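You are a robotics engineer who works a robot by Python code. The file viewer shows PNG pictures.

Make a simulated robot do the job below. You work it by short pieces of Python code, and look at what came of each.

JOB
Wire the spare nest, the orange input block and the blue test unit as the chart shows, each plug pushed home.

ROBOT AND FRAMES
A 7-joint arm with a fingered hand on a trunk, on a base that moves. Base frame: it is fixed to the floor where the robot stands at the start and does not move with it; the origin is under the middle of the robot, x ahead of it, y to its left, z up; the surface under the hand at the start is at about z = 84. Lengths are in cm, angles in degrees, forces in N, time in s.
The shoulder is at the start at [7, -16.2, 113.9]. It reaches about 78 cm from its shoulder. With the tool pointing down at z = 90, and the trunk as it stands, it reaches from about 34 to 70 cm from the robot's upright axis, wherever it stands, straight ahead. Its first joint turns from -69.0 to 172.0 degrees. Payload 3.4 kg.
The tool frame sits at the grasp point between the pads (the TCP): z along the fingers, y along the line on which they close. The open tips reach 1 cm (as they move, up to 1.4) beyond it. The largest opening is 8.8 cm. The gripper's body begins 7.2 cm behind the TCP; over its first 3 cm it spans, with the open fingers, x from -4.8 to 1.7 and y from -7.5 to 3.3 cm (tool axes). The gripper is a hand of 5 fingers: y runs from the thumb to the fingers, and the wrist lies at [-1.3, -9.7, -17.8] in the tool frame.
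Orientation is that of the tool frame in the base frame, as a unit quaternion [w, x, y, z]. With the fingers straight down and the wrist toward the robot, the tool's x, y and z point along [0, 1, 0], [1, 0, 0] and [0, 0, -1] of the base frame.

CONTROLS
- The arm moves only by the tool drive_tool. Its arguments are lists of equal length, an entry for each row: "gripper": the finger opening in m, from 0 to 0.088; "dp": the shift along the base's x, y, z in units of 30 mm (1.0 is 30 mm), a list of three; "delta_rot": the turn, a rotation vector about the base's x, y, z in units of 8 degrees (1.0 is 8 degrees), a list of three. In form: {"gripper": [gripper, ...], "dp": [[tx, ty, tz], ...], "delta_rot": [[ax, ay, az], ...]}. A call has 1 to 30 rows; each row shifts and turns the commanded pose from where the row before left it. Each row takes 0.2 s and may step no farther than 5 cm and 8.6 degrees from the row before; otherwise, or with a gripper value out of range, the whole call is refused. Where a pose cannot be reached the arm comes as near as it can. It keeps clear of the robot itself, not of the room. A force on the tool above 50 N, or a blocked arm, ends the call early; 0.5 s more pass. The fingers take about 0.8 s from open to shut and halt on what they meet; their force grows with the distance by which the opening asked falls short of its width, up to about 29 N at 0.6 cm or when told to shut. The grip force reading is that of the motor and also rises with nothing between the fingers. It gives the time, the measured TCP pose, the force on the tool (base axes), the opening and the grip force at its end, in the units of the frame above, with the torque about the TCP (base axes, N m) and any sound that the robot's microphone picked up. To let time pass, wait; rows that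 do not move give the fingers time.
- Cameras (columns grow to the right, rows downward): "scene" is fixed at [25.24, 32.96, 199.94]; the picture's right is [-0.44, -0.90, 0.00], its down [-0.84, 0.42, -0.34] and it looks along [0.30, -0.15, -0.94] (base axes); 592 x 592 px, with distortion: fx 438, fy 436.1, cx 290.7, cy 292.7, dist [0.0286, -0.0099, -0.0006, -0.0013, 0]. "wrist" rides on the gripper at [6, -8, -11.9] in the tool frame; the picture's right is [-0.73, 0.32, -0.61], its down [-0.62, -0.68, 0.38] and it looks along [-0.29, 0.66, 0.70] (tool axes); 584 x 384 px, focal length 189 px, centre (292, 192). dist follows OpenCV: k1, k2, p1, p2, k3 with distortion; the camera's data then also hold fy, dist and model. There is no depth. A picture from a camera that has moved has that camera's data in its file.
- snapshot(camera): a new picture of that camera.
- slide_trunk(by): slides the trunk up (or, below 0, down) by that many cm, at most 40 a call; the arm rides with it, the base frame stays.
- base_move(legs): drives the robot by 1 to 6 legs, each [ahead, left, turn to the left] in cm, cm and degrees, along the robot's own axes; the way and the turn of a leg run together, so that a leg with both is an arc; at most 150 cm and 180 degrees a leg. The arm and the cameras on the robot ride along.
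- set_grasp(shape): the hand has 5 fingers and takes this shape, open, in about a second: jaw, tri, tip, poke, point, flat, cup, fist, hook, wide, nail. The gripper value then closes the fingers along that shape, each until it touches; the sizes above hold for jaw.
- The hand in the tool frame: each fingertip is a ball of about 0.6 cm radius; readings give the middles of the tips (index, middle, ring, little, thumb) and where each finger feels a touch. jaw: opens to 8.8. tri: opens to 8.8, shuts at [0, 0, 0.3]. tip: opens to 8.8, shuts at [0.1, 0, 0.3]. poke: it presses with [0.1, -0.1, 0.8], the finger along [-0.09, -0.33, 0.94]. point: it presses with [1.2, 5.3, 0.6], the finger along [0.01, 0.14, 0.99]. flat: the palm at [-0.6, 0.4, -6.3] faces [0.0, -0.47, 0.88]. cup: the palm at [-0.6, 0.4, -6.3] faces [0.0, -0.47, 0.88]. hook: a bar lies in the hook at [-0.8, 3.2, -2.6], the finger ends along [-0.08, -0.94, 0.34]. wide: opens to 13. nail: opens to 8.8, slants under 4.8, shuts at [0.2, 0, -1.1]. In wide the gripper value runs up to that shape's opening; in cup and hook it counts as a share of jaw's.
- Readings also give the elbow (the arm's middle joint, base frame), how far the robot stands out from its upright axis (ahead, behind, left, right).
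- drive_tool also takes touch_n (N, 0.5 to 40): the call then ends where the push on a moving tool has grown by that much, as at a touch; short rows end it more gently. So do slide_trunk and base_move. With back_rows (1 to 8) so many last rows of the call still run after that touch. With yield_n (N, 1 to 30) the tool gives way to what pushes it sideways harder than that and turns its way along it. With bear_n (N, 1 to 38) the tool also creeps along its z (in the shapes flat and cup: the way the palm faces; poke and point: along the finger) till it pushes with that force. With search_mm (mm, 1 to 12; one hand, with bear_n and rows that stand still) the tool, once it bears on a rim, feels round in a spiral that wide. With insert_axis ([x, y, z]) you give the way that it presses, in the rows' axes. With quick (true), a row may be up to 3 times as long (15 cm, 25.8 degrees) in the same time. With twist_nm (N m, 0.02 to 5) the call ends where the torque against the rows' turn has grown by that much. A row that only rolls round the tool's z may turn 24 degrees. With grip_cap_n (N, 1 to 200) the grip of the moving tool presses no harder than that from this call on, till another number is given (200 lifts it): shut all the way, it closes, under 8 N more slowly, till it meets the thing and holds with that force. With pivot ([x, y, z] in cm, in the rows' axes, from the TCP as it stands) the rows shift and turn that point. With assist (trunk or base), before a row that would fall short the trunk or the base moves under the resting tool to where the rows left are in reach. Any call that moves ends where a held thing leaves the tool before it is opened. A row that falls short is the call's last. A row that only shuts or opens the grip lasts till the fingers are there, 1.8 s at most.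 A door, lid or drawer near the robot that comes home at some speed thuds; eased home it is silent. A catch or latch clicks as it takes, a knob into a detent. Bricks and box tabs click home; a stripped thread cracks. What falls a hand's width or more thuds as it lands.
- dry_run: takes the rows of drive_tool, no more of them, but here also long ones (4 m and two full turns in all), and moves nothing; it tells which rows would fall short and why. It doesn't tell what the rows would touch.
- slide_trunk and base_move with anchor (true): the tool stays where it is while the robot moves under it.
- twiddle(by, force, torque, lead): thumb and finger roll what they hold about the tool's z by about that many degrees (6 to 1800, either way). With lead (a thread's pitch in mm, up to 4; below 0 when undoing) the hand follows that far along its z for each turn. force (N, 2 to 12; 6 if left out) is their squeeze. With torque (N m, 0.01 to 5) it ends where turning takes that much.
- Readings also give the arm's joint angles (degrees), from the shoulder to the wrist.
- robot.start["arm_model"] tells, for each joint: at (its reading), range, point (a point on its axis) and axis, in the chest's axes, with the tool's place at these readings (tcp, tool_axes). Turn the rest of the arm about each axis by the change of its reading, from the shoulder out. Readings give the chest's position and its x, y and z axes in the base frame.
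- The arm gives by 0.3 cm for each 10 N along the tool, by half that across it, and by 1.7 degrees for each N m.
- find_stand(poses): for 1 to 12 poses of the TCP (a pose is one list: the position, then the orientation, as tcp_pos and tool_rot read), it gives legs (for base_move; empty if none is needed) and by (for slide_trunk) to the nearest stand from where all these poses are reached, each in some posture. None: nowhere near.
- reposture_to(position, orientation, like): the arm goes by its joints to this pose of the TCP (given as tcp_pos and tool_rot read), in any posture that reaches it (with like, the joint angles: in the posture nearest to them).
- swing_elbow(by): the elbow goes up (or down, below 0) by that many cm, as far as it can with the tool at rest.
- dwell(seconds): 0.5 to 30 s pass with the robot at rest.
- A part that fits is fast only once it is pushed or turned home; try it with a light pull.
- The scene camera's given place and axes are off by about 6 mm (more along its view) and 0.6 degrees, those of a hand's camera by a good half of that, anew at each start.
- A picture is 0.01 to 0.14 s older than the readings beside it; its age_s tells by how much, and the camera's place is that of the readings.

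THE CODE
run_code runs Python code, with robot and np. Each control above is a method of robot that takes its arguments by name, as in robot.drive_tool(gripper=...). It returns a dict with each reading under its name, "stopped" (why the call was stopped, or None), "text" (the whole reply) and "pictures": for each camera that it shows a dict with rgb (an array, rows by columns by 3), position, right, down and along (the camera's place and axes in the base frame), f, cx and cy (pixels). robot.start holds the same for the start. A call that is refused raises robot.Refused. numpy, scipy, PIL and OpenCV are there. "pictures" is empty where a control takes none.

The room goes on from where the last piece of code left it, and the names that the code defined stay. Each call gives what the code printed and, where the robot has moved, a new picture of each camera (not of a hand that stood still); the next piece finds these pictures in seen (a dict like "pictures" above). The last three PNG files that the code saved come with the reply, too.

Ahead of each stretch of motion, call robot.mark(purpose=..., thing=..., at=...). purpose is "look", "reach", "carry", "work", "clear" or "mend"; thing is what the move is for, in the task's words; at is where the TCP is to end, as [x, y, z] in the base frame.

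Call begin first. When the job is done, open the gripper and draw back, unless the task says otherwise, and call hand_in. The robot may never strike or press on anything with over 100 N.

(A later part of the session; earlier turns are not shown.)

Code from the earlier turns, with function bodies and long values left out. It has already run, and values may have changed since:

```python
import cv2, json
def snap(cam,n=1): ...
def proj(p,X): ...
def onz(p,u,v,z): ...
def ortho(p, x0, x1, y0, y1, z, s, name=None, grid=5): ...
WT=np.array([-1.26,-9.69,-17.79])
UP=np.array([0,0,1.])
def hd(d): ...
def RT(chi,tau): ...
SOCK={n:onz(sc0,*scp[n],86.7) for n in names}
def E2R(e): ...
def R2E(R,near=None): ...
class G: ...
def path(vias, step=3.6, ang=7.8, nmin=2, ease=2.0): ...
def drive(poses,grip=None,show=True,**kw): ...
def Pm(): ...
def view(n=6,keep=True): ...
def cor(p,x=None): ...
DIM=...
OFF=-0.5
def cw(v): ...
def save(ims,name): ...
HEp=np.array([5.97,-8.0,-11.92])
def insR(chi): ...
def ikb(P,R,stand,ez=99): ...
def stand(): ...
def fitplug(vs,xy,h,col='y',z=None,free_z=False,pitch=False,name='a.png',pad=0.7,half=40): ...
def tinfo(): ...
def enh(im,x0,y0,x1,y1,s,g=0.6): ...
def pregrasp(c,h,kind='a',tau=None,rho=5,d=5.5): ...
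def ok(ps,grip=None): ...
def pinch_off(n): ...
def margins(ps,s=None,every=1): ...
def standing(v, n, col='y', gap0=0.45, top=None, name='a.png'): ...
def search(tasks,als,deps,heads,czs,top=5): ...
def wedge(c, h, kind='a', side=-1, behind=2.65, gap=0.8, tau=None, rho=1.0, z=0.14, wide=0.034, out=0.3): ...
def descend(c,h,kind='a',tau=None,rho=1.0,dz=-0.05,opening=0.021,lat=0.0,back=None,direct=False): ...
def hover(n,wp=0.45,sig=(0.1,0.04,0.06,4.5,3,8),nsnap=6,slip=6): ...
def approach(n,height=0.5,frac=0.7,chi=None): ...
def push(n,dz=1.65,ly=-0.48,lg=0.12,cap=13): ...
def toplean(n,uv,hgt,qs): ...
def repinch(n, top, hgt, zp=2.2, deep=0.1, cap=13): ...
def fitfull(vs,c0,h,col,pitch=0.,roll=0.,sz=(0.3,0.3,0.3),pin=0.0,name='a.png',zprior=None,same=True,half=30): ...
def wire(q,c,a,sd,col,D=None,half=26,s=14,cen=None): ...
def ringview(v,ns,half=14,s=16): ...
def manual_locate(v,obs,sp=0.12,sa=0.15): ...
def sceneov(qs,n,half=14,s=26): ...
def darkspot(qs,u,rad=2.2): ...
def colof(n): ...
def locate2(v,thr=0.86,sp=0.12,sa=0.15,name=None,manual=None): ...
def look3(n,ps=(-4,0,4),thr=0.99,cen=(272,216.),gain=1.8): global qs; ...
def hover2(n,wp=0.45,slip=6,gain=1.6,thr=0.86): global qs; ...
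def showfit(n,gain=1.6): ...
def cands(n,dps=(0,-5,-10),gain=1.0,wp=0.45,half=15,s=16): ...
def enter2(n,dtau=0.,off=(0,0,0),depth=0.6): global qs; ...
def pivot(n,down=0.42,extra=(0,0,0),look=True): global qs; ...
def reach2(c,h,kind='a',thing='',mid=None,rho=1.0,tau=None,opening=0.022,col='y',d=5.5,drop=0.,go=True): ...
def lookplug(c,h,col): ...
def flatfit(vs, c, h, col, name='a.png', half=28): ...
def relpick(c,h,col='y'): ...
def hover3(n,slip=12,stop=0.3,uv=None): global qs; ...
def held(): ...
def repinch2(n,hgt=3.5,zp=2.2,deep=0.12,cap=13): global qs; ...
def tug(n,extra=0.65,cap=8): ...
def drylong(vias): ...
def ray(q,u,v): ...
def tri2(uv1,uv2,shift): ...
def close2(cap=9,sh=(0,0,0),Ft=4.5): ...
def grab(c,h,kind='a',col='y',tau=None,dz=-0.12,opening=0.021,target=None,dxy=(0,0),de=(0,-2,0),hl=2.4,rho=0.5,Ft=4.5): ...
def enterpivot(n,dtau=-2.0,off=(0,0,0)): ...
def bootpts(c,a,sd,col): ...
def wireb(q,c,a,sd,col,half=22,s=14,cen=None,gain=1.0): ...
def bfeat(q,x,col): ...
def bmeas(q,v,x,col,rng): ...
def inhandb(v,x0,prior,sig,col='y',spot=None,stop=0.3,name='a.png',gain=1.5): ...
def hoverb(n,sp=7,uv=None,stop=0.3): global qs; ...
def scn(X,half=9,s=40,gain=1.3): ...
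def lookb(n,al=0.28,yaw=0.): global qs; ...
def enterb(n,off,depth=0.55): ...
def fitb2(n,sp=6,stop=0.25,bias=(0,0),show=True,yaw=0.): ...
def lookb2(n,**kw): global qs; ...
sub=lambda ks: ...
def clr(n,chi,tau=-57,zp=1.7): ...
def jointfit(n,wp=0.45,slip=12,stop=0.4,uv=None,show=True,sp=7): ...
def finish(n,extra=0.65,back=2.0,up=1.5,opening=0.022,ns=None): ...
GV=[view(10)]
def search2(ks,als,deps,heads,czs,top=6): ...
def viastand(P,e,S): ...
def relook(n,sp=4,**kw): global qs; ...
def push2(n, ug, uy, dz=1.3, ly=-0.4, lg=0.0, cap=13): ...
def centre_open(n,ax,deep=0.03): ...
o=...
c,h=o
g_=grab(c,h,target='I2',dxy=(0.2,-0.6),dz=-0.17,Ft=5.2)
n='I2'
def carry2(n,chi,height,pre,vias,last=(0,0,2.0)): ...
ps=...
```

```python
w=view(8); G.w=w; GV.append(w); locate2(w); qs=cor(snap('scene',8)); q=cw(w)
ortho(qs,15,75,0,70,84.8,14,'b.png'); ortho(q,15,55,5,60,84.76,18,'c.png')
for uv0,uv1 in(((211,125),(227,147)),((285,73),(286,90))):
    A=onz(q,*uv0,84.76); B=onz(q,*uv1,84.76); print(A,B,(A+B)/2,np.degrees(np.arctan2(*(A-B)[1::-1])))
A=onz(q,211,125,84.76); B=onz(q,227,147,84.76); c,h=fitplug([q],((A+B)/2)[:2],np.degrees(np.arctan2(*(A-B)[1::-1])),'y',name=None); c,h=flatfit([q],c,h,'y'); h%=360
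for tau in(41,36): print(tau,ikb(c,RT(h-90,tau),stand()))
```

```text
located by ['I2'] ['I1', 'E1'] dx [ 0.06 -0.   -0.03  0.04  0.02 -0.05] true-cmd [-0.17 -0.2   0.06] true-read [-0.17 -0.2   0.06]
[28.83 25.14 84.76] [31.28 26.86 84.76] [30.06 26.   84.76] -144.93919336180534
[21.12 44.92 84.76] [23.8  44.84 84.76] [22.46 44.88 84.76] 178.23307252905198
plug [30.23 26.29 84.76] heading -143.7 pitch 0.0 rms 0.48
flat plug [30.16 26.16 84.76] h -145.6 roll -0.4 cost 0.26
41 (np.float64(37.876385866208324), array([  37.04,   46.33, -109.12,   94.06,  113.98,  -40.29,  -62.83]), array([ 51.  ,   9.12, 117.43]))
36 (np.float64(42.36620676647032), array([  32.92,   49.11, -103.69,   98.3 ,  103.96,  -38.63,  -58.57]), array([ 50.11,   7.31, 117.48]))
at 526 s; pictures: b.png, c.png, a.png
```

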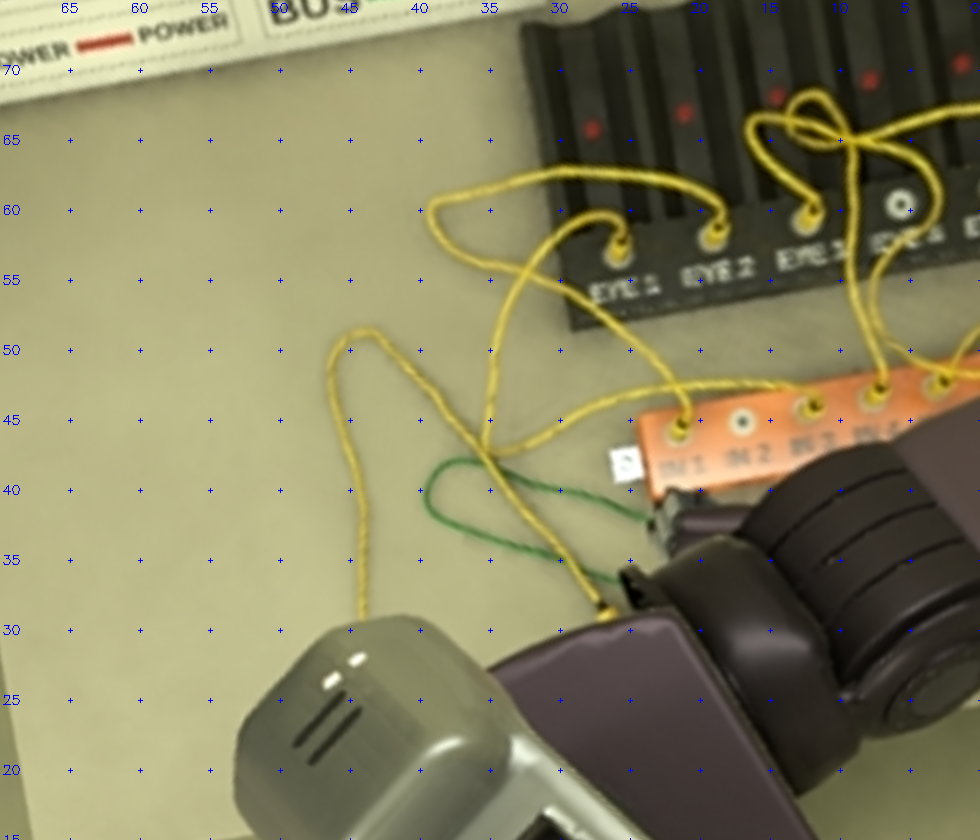

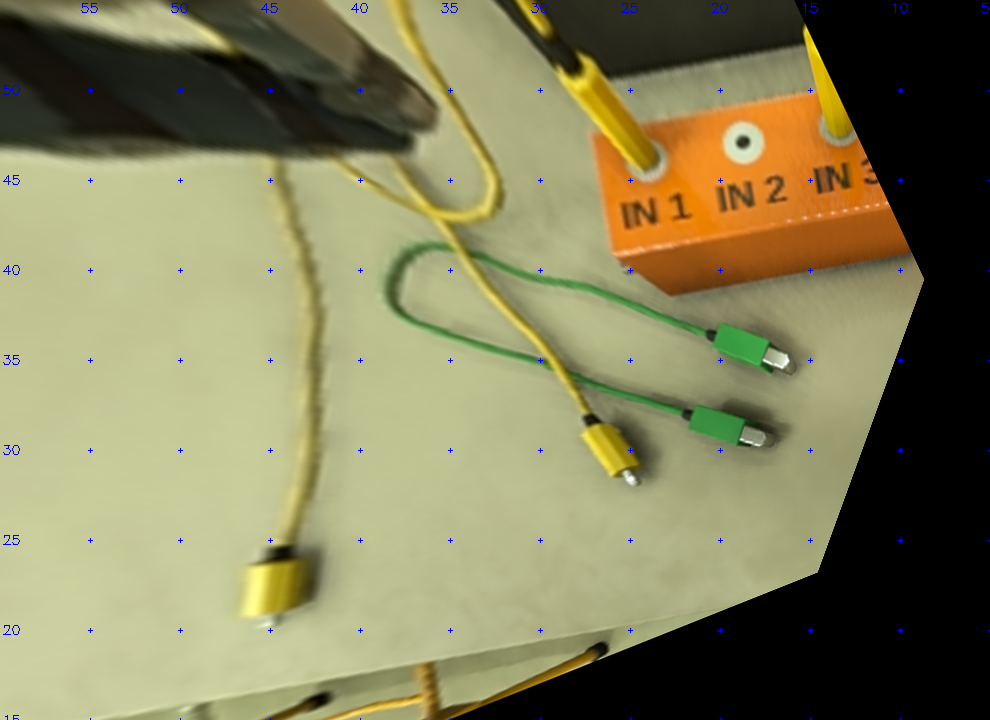

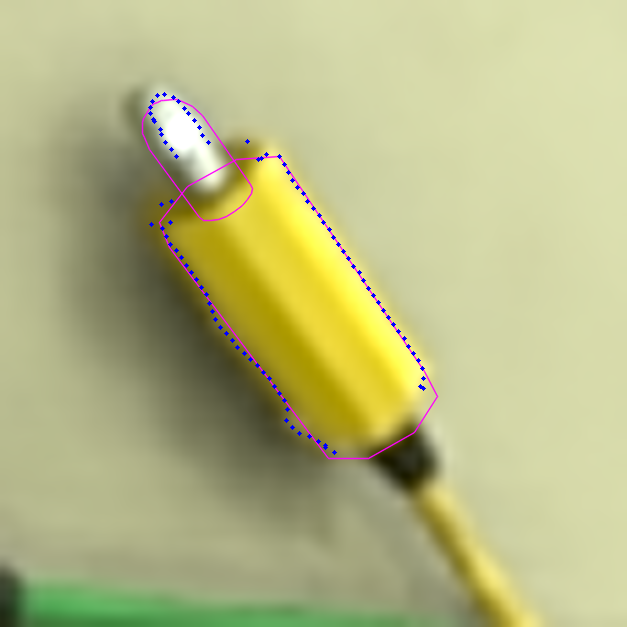

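```python
save([enh(w['rgb'],240,160,320,300,7,0.9),enh(qs['rgb'],190,350,310,440,9,0.9)],'b.png')
G.col='y'; Pp,ep=pregrasp(c,h,'a',39,1.0,5.5); e0=G.e.copy()
ps=path([(np.array([35.5,25.5,93.5]),e0+(ep-e0)*0.55),(Pp,ep)]); print(Pp,ep,margins(ps).round()); print([np.round(P+R@WT,0) for P,R in ps[::2]])
if ok(ps,0.022):
    robot.mark(purpose='mend',thing='yellow lead for EYE 4 - IN 2 (pick the fallen plug up)',at=c.tolist())
    r=drive(ps,0.022); o=lookplug(c,h,'y'); print(o)
```

```text
[33.31 28.45 89.23] [124.45  39.     1.  ] [13. 11.  9.  9.  9. 11. 14. 18. 24. 32. 38. 36.]
[array([ 33.,  10., 109.]), array([ 36.,  12., 111.]), array([ 40.,  16., 112.]), array([ 43.,  19., 111.]), array([ 46.,  23., 108.]), array([ 48.,  27., 103.])]
12 rows: every row is in reach
t 528.4 P [33.32 28.58 89.47] e [124.28  39.3    0.62] dP [0.01 0.13 0.24] F [0.6, -0.2, 0.3] open 2.12 0.0 q [ 38  51 -99 103 105 -48 -51] elb 119 cz 136.68 | joints allow a turn about the tool's z of: [90.0, -140.0]
located by [] [] dx [0. 0. 0. 0. 0. 0.] true-cmd [-0.1   0.09  0.09] true-read [-0.1  -0.04 -0.15]
plug [29.96 26.08 84.76] heading 213.5 pitch -0.0 rms 0.29
flat plug [30.05 26.13 84.81] h 213.9 roll 14.2 cost 0.31
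(array([30.05, 26.13, 84.76]), np.float64(213.9006008995035))
at 528 s; pictures: scene, wrist, b.png, a.png
```

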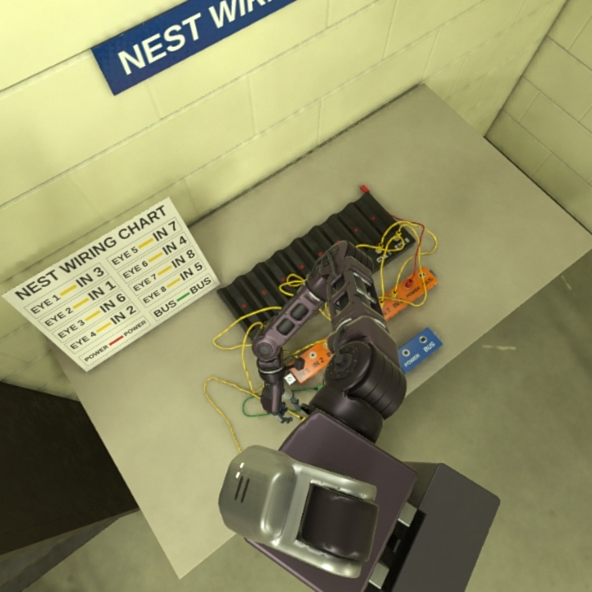

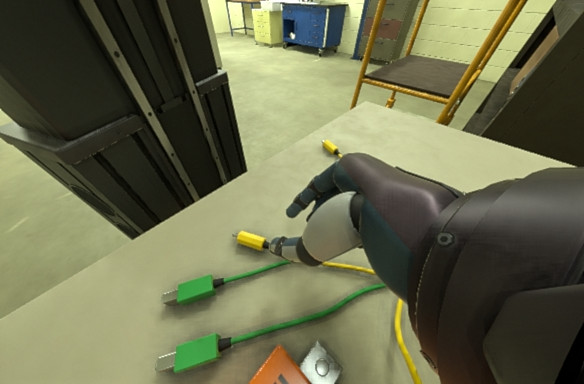

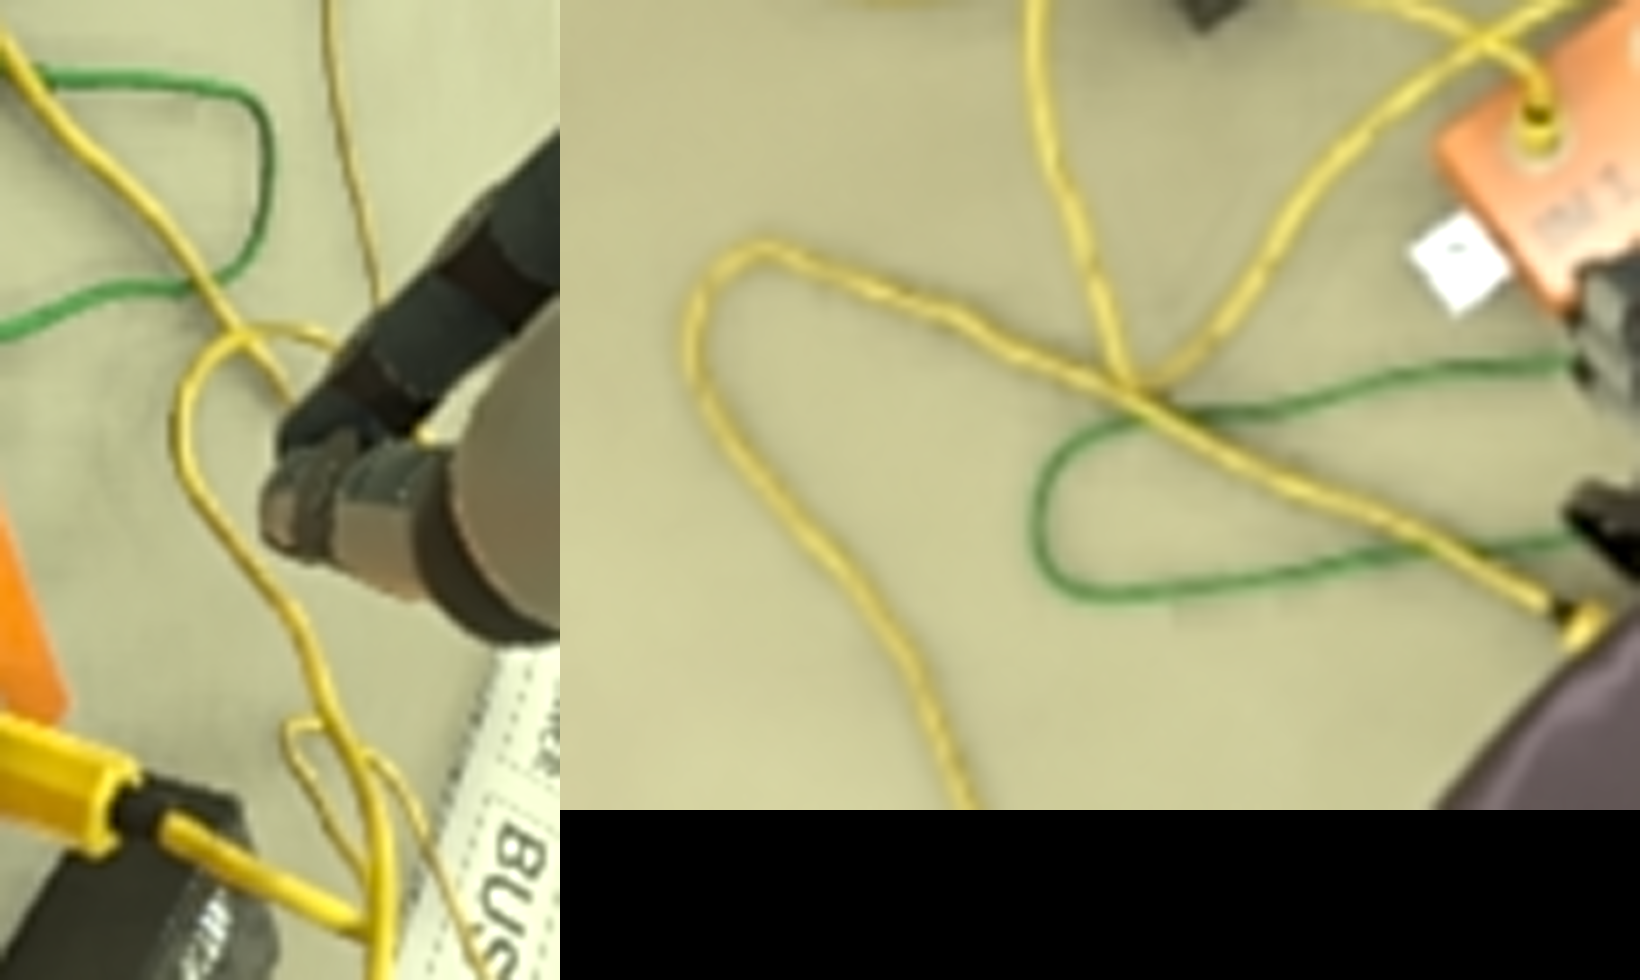

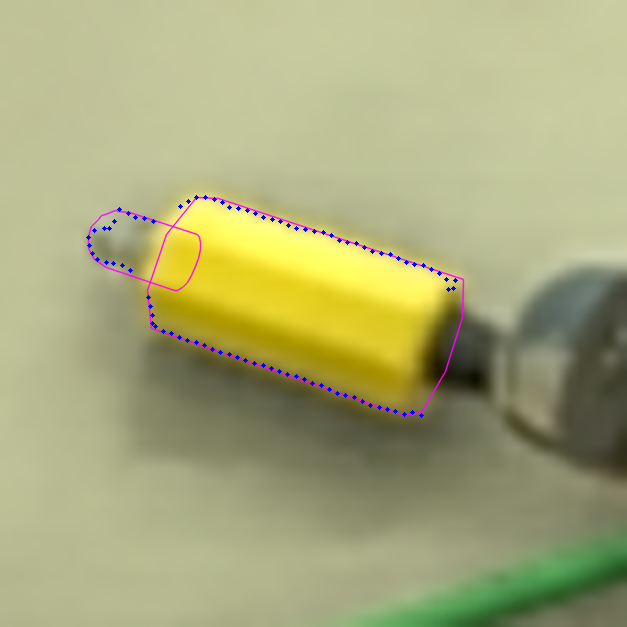

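```python
c,h=o
g_=grab(c,h,target='I2',dxy=(0.5,-0.2),dz=-0.14,Ft=4.5,tau=39); print(g_)
if g_:
    def carry2(n,chi,height,pre,vias,last=(0,0,2.0),**kw):
        Ri=insR(chi); ei=R2E(Ri,chi); ei[0]+=360*np.round((chi-ei[0])/360); ei[1]+=pre*np.sign(ei[1]); Ri=E2R(ei)
        Ph=SOCK[n]+[0,0,height]-Ri@G.c+[0,0,DIM[G.col]['L']/2+DIM[G.col]['pin']]-(Pm()-G.P)
        P0=G.P.copy(); e0=G.e.copy()
        return path(vias(P0,e0,Ph,ei)+[(Ph+np.array(last),ei+(e0-ei)*0.03),(Ph,ei)],**kw)
    ps=carry2(n,106,1.1,6,lambda P0,e0,Ph,ei:[(np.array([33.5,24.5,90.]),e0+(ei-e0)*0.35),(np.array([38,19.5,92.5]),e0+(ei-e0)*0.8)],last=(-2.4,0,1.1),step=2.5,ang=6.5)
    print(margins(ps).round(), np.array([(P+R@HEp)[2] for P,R in ps]).round(1)); ok(ps,0)
```

```text
target [30.39 26.4  84.82]
t 530.5 P [30.53 26.6  84.93] e [123.88  39.12   0.56] dP [0.04 0.29 0.2 ] F [1.4, 0.7, 5.1] open 2.34 0.9 q [  32   48 -101   96  106  -42  -58] elb 117 cz 136.65 | touch: [[-0.41, 1.75, 0.94], -, -, -, [-0.42, -1.89, 0.9]] / joints allow a turn about the tool's z of: [20.0, -140.0]
 idx [0.01 1.61 0.24] touch [-0.41  1.75  0.94] rel [-0.42  0.14  0.7 ] down 0.81; thumb [ 0.06 -1.78  0.26] touch [-0.42 -1.89  0.9 ] rel [-0.48 -0.11  0.64] down 0.80; []
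located by [] [] dx [0. 0. 0. 0. 0. 0.] true-cmd [-0.04  0.26  0.29] true-read [-0.07 -0.03  0.09]
flat plug [29.98 26.22 84.76] h 215.2 roll 1.1 cost 0.18
mid [30.35 26.4  84.85] plug rel: along 0.40 y 0.06 z -0.09
t 531.3 P [30.51 26.54 84.85] e [123.77  39.14   0.6 ] dP [0.02 0.23 0.12] F [-0.9, -0.2, 2.2] open 1.98 4.6 q [  32   48 -101   96  106  -42  -58] elb 117 cz 136.64 | mean force: [0.92, 0.4, 2.88] / touch: [[0.11, 0.69, 0.27], -, -, -, [-0.01, -0.82, 0.27]] / joints allow a turn about the tool's z of: [20.0, -140.0]
 idx [0.1  1.07 0.21] touch [0.11 0.69 0.27] rel [ 0.01 -0.38  0.06] down 0.04; thumb [ 0.06 -1.07  0.14] touch [-0.01 -0.82  0.27] rel [-0.07  0.25  0.13] down 0.15; []
in hand [ 0.28  0.01 -0.03 39.2  -1.58 19.61] sd [0.96 0.74] cost 0.13 n 60 tip [ 2.14 -0.02  1.81]
t 532.7 P [31.01 26.24 87.28] e [123.79  36.98   0.61] dP [0.02 0.13 0.15] F [0.1, -0.3, -1.0] open 1.6 4.7 q [  34   52 -102  104  101  -41  -53] elb 119 cz 136.64 | touch: [[0.06, 0.72, 0.15], -, -, -, [0.11, -0.59, 0.26]] / joints allow a turn about the tool's z of: [90.0, -160.0]
 idx [0.11 1.18 0.27] touch [0.06 0.72 0.15] rel [-0.05 -0.46 -0.12] down -0.07; thumb [ 0.18 -1.07  0.22] touch [ 0.11 -0.59  0.26] rel [-0.07  0.48  0.04] down 0.08; []
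in hand [ 0.27  0.01  0.11 39.47 -3.23 17.52] sd [1.74 1.2 ] cost 0.17 n 58 tip [ 2.1  -0.04  2.  ]
True
[39. 35. 30. 25. 22. 19. 17. 15. 15. 15. 16. 18. 20. 24. 29. 28. 28. 28.] [100.6 101.2 101.7 102.1 102.3 102.3 102.1 101.9 101.5 101.  100.3  99.4  98.3  97.   95.5  93.9  92.7  92.2]
18 rows: every row is in reach
at 533 s; pictures: scene, wrist, a.png
```

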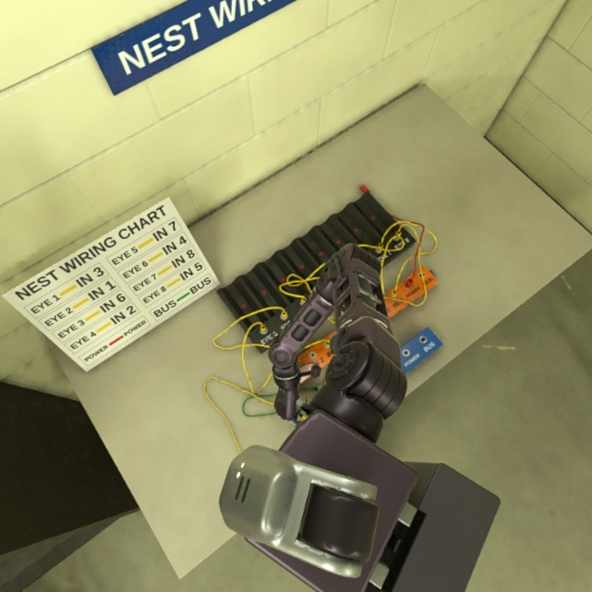

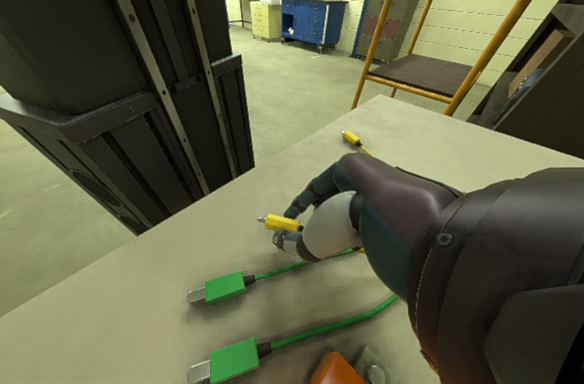

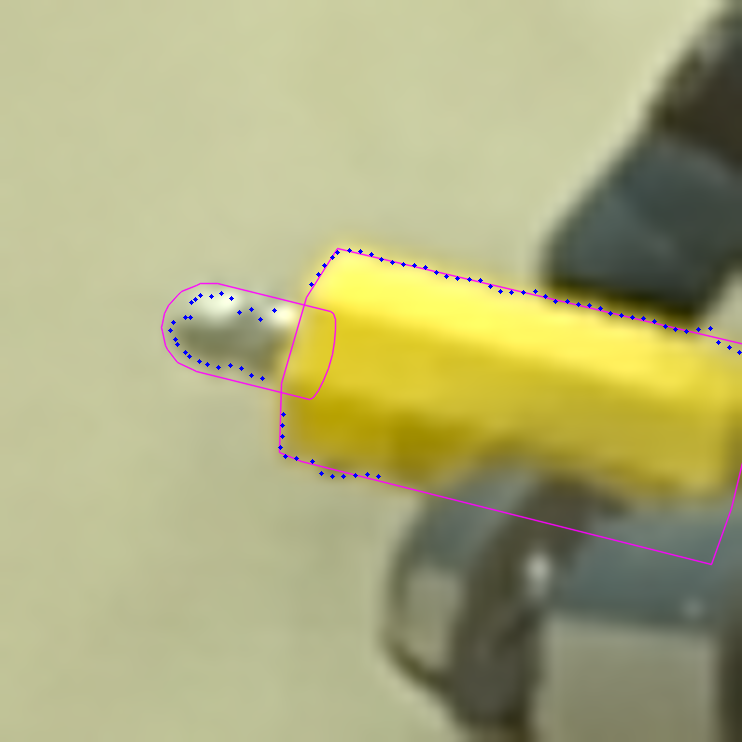

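```python
GV.append(view(8))
drive(ps,0.0); print(held()); G.nospot=False
if held(): hover3(n,slip=6)
```

```text
t 537.6 P [44.03 17.15 91.27] e [106.35 -56.28  -3.53] dP [-0.    0.2   0.24] F [-1.6, 0.8, -0.6] open 1.08 4.3 q [ -47   65  -39  107 -118  -44   83] elb 125 cz 136.38 | touch: [[0.01, 0.67, 0.33], -, -, -, [0.13, -0.62, 0.25]] / joints allow a turn about the tool's z of: [140.0, -30.0]
True
located by ['I2'] ['I4', 'E3', 'E2', 'I1', 'I3'] dx [-0.02  0.08 -0.06 -0.02 -0.01 -0.01] true-cmd [-0.1   0.06  0.17] true-read [-0.1  -0.14 -0.07]
in hand [ 0.34 -0.02  0.13 26.71  0.73 19.23] sd [1.8  1.11] cost 0.30 n 63 tip [2.45 0.04 1.58]
in hand [ 0.34 -0.02  0.13 26.64  0.72 19.23] sd [1.8  1.12] cost 0.30 n 63 tip [2.46 0.04 1.58]
in hand [ 0.34 -0.02  0.13 26.68  0.69 19.26] sd [1.81 1.12] cost 0.30 n 63 tip [2.45 0.04 1.58]
in hand [ 0.34 -0.02  0.13 26.62  0.69 19.17] sd [1.8  1.12] cost 0.30 n 63 tip [2.46 0.04 1.58]
in hand [ 0.34 -0.01  0.11 26.39  0.18  9.75] sd [1.94 1.24] cost 0.32 n 62 tip [2.47 0.03 1.55]
joint [ 0.36  0.01  0.16 23.   -2.   18.82] spot [313.44 350.19] res [-0.28 -0.04] sd 2.687570434459827
top seen-model px [-0.29 -0.04]
tip-socket [-0.57 -0.19  1.07] lean [-10.73  -1.51] camera z 92.4
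at 539 s; pictures: scene, wrist, a.png
```

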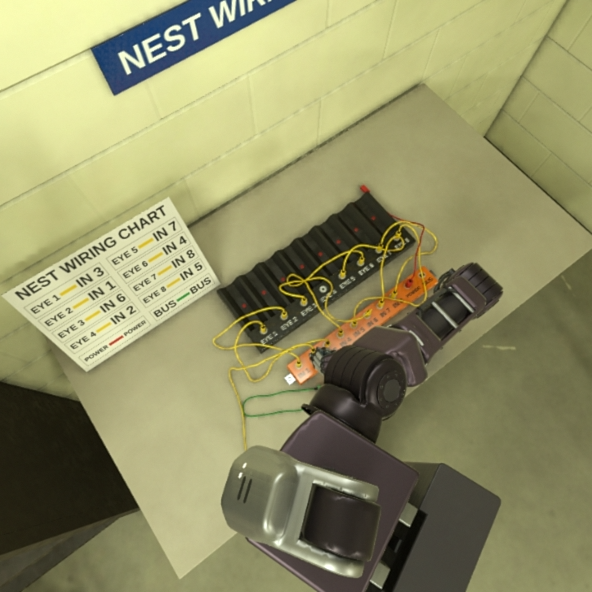

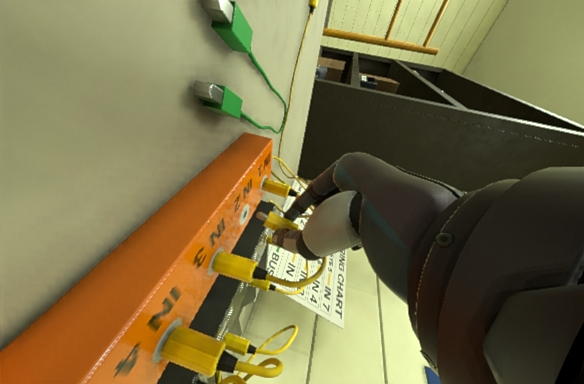

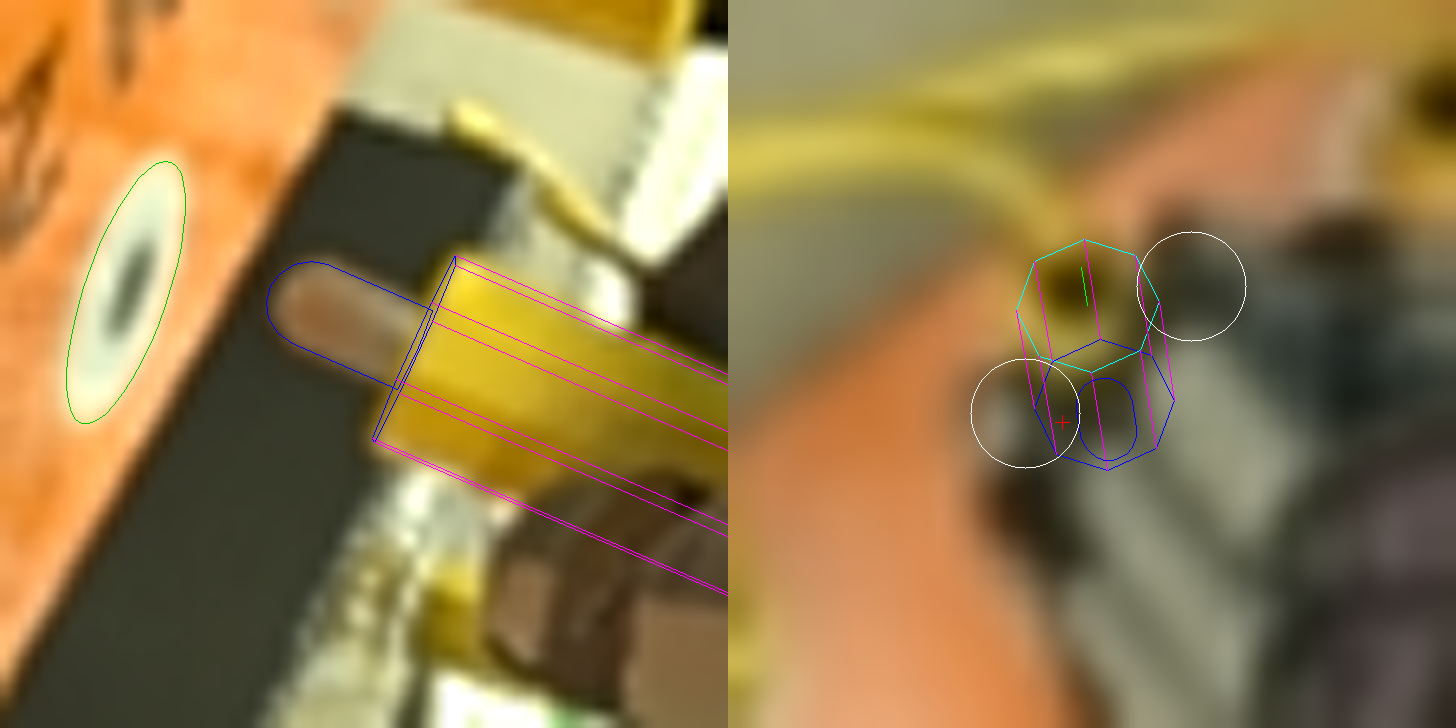

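```python
G.thing='yellow lead plug into IN 2'
print(enterpivot(n,dtau=-1.0,off=(-0.03,-0.03,0)))
```

```text
t 541.6 P [44.66 17.3  89.88] e [106.3  -57.61  -3.4 ] dP [0. 0. 0.] F [0.1, 0.0, 0.5] open 1.01 5.6 q [ -44   62  -40  103 -120  -44   85] elb 124 cz 136.38 | touch: [[-0.03, 0.72, 0.44], -, -, -, [0.01, -0.59, 0.33]] / joints allow a turn about the tool's z of: [130.0, -30.0] / stopped in row 11: the force on the tool changed by as much as was asked; the commanded pose now lies on the row's line, as far along as the tool got
STOPPED: stopped in row 11: the force on the tool changed by as much as was asked; the commanded pose now lies on the row's line, as far along as the tool got
 idx [0.02 1.05 0.29] touch [-0.03  0.72  0.44] rel [-0.05 -0.33  0.15] down 0.06; thumb [ 0.18 -1.07  0.22] touch [ 0.01 -0.59  0.33] rel [-0.17  0.48  0.11] down -0.11; []
tip at [ 0.14 -0.03 -0.33]
pinch-socket: g 0.41 y -0.14 z 2.37 force g 0.1 y -0.0 z 0.5
located by [] ['I4', 'E3', 'E2', 'I1', 'I3'] dx [-0.02  0.04 -0.05  0.01 -0.   -0.01] true-cmd [-0.2  -0.13  0.01] true-read [-0.2  -0.13  0.01]
joint [ 0.32 -0.02  0.21 18.8  -1.46 29.12] spot [311.56 349.06] res [-0.17 -0.28] sd 2.07878684460607
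top seen-model px [-0.18 -0.29]
tip-socket [-0.1  -0.07 -0.19] lean [-13.54  -2.05] camera z 90.8
axis at pinch [0.53 0.03 2.4 ]
t 542.8 P [44.   17.3  89.64] e [106.29 -57.71  -3.39] dP [-0.13  0.03  0.18] F [0.2, 0.2, 4.5] open 1.0 10.2 q [ -44   62  -41  102 -121  -44   85] elb 123 cz 136.39 | touch: [[0.05, 0.65, 0.41], -, -, -, [-0.03, -0.67, 0.35]] / joints allow a turn about the tool's z of: [130.0, -30.0]
 idx [0.02 1.05 0.29] touch [0.05 0.65 0.41] rel [ 0.03 -0.4   0.12] down 0.11; thumb [-0.1  -0.97  0.15] touch [-0.03 -0.67  0.35] rel [0.07 0.3  0.2 ] down 0.15; []
located by [] ['I4', 'E3', 'I1', 'I3'] dx [-0.02  0.04 -0.04  0.01  0.   -0.  ] true-cmd [-0.22 -0.11  0.16] true-read [-0.09 -0.14 -0.02]
pinch-socket: g -0.17 y 0.08 z 2.32 force g 0.2 y 0.1 z 4.5
joint [ 0.3  -0.03  0.24 28.67 -4.78 31.76] spot [312.56 352.31] res [-0.29  0.34] sd 2.3204461683602493
top seen-model px [-0.3   0.34]
tip-socket [-0.1  -0.03 -0.34] lean [-3.2  -2.27] camera z 90.5
True
at 543 s; pictures: scene, wrist, a.png
```

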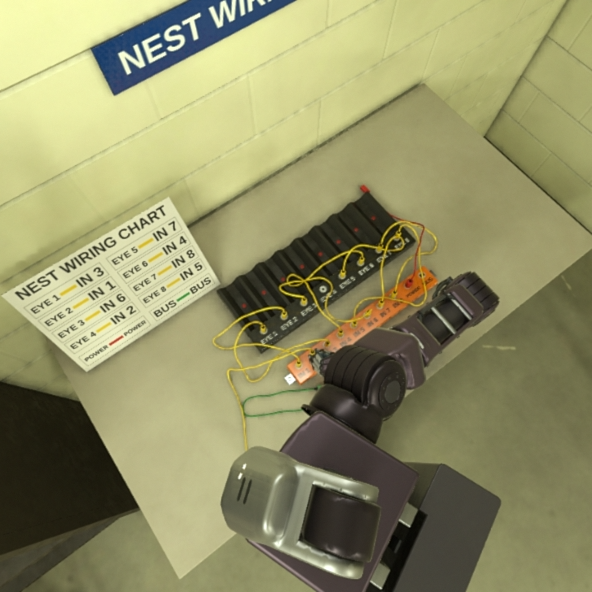

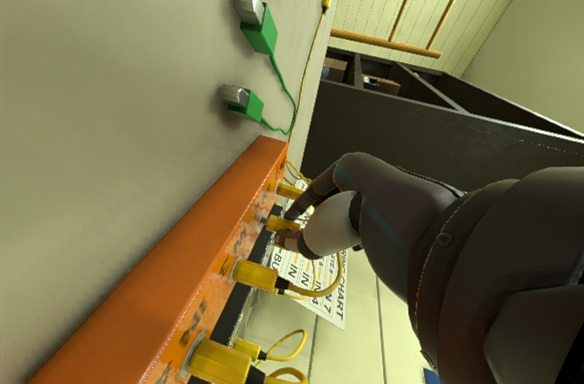

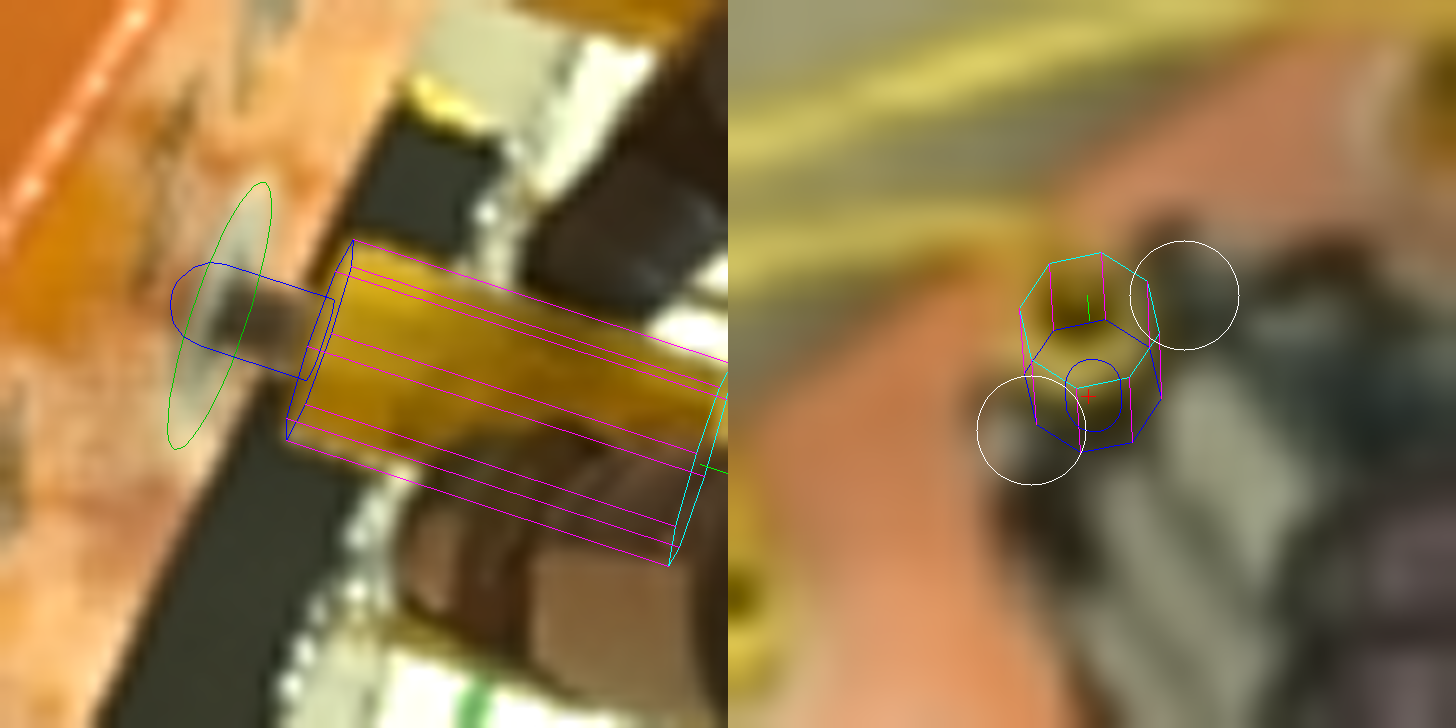

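```python
robot.mark(purpose='mend',thing='yellow lead plug in IN 2 (set the pinch deeper)',at=(SOCK[n]+[0,0,2.4]).tolist())
P1=G.P.copy(); g=hd(G.e[0]-90); y=hd(G.e[0]); P2=P1+[0,0,0.1]+0.3*g
r=drive([(P1+[0,0,0.05],G.R),(P1+(P2-P1)*0.5,G.R),(P2,G.R),(P2,G.R)],0.02); tinfo()
G.w=w=view(6,keep=False); locate2(w); qs=cor(snap('scene',6)); G.bias=G.Pt-Pm(); pinch_off(n)
u=proj(qs,SOCK[n]+[0,0,3.7]); ds=darkspot(qs,u,3); print('top',None if ds is None else onz(qs,ds[0],ds[1],SOCK[n][2]+3.7)-SOCK[n])
im,T_=scn(SOCK[n]+[0,0,3],9,40); cv2.drawMarker(im,tuple(int(t) for t in T_(SOCK[n]+[0,0,3.7])),(0,0,255),cv2.MARKER_CROSS,15,1)
save([enh(w['rgb'],245,198,305,243,16,0.8),im],'b.png')
x,(c_,a_,s_)=standing(w,n,gap0=0.65)
if ds is not None: x,(c_,a_,s_)=standing(w,n,gap0=0.65,top=(qs,ds+OFF))
```

```text
t 544.9 P [44.28 17.42 89.55] e [106.34 -57.59  -3.25] dP [-0.14  0.06 -0.01] F [0.1, -0.2, -0.1] open 2.12 0.1 q [ -44   62  -40  102 -121  -44   85] elb 123 cz 136.38 | joints allow a turn about the tool's z of: [130.0, -30.0]
 idx [0.   1.62 0.36] thumb [ 0.04 -1.54  0.13] []
located by [] ['I4', 'E3', 'E2', 'I1', 'I3'] dx [ 0.   -0.01 -0.04  0.05  0.02 -0.  ] true-cmd [-0.24 -0.17 -0.1 ] true-read [-0.1  -0.23 -0.09]
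pinch-socket: g 0.09 y 0.04 z 2.10 force g 0.0 y -0.2 z -0.1
top [0.02 0.41 3.7 ]
gap 0.57 lean x -8.7 y -1.6 roll 2.4 [-0.   -0.01] [0.02 1.42 1.6  3.06]
gap 0.59 lean x -0.5 y 6.6 roll 8.4 [-0.01  0.01] [ 0.01  0.64  0.67 11.02]
at 545 s; pictures: scene, wrist, b.png, a.png
```

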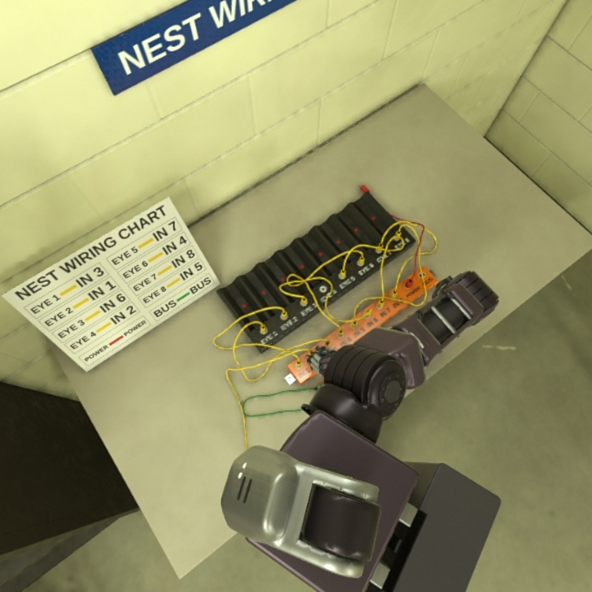

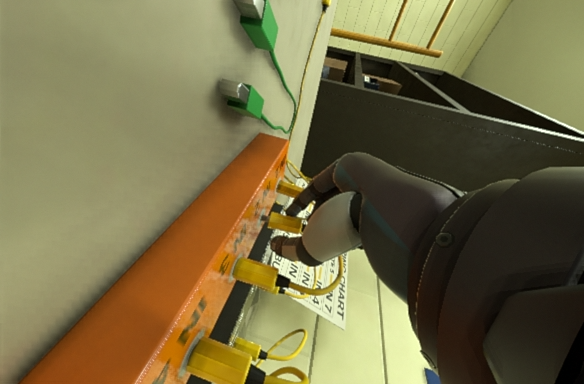

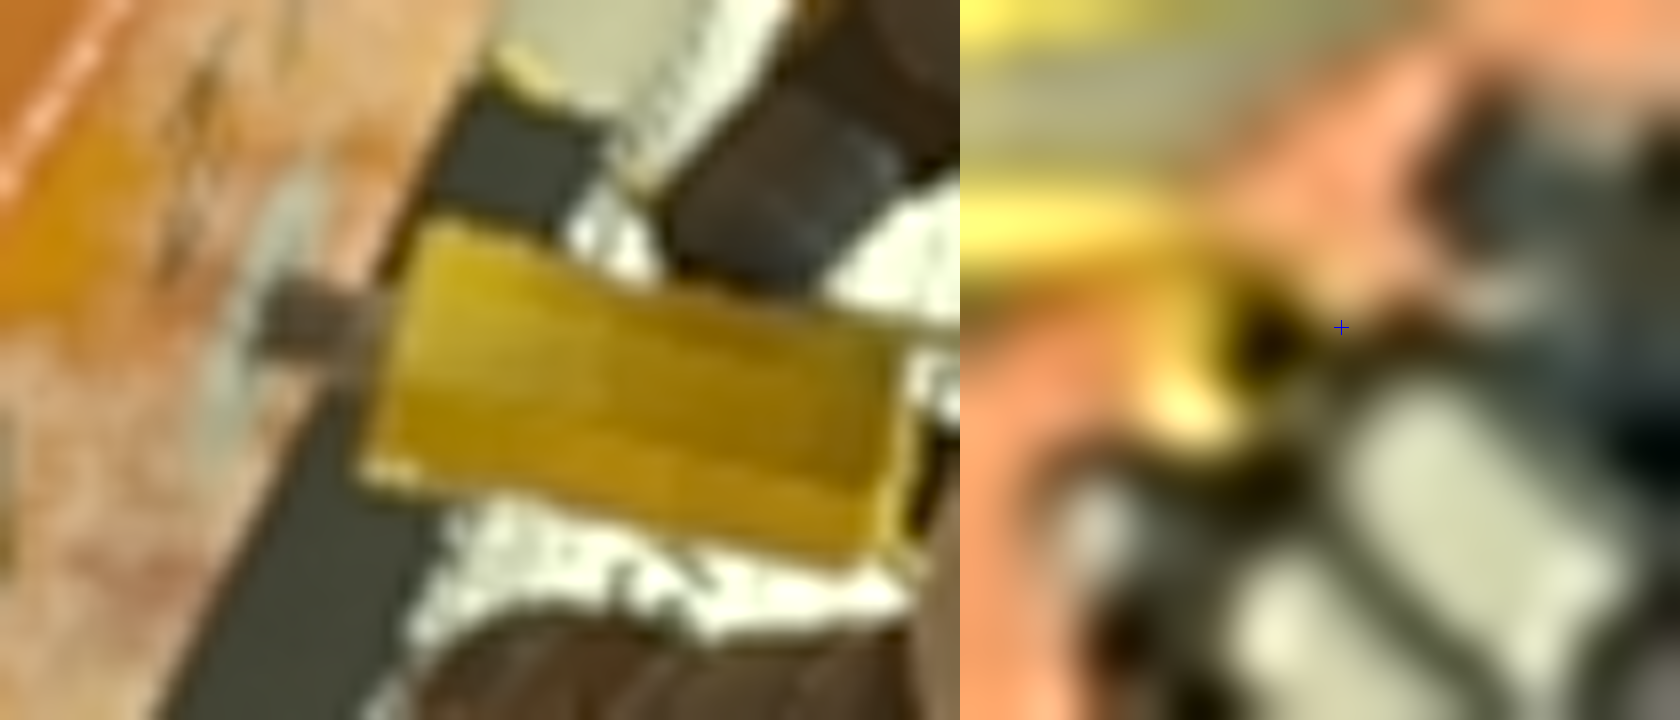

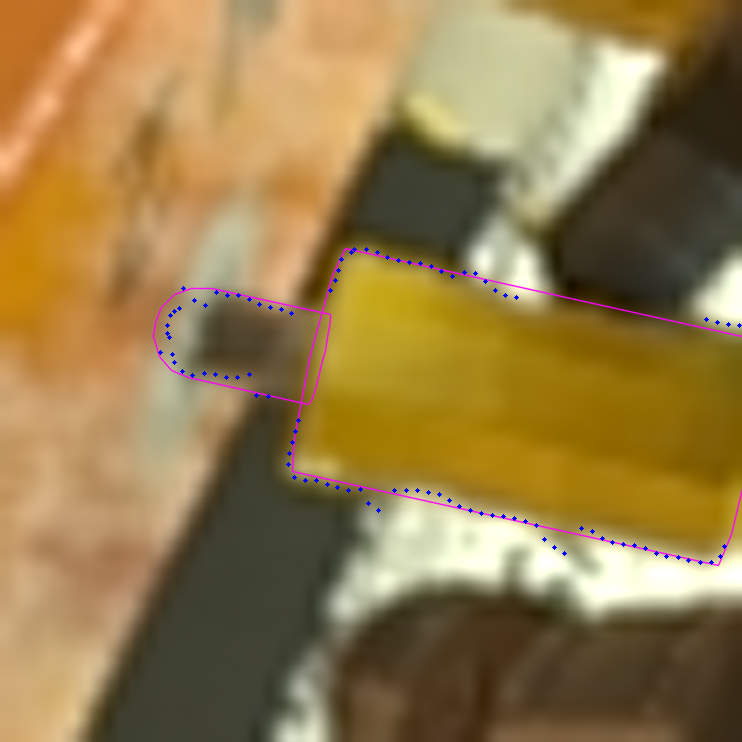

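```python
ax=np.array([-0.06,0.24,2.25]); dg,dy=centre_open(n,ax,deep=0.04)
if abs(dg-0.04)<0.11 and abs(dy)<0.2:
    r=drive([(G.P,G.R)],0.0,grip_cap_n=13); tinfo()
    a=G.Rt.T@(-UP); G.x=np.array([0.3,0,0,np.degrees(np.arctan2(a[2],a[0])),np.degrees(np.arcsin(a[1]))-5,0]); G.nospot=True; relook(n)
```

```text
shift [-0.15  0.32  0.2 ]
t 545.9 P [44.13 17.71 89.76] e [106.3  -57.61  -3.4 ] dP [-0.14  0.03  0.  ] F [-0.2, -0.9, -0.2] open 2.13 0.0 q [ -44   62  -40  104 -120  -43   84] elb 123 cz 136.38 | joints allow a turn about the tool's z of: [130.0, -30.0]
located by [] ['E3', 'E2', 'I1', 'I3'] dx [-0.04  0.09 -0.11  0.02 -0.   -0.01] true-cmd [-0.22 -0.09 -0.06] true-read [-0.08 -0.12 -0.06]
tips - axis: g 0.09 y 0.07 z 0.04
t 547.5 P [44.08 17.74 89.77] e [106.33 -57.43  -3.27] dP [-0.19  0.06  0.01] F [0.0, -1.1, -0.1] open 0.71 13.3 q [ -44   62  -40  103 -120  -44   84] elb 123 cz 136.46 | mean force: [-0.14, 0.35, 0.22] / joints allow a turn about the tool's z of: [130.0, -30.0]
 idx [ 0.75 -0.36 -0.14] thumb [-0.1   0.18 -0.23] []
located by [] ['E3', 'I1', 'E1', 'I3'] dx [-0.02  0.03 -0.1   0.03  0.   -0.01] true-cmd [-0.15 -0.13  0.01] true-read [ 0.04 -0.2   0.  ]
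pinch-socket: g -0.40 y 0.26 z 2.38 force g -0.0 y 0.4 z 0.2
joint [  0.37  -0.03   0.04  36.23 -13.64   4.56] spot None res [0. 0.] sd 3.1353376213233695
top seen-model px [-1.36  0.97]
tip-socket [-0.11 -0.29 -0.29] lean [ 6.41 -8.74] camera z 90.6
at 548 s; pictures: scene, wrist, a.png
```

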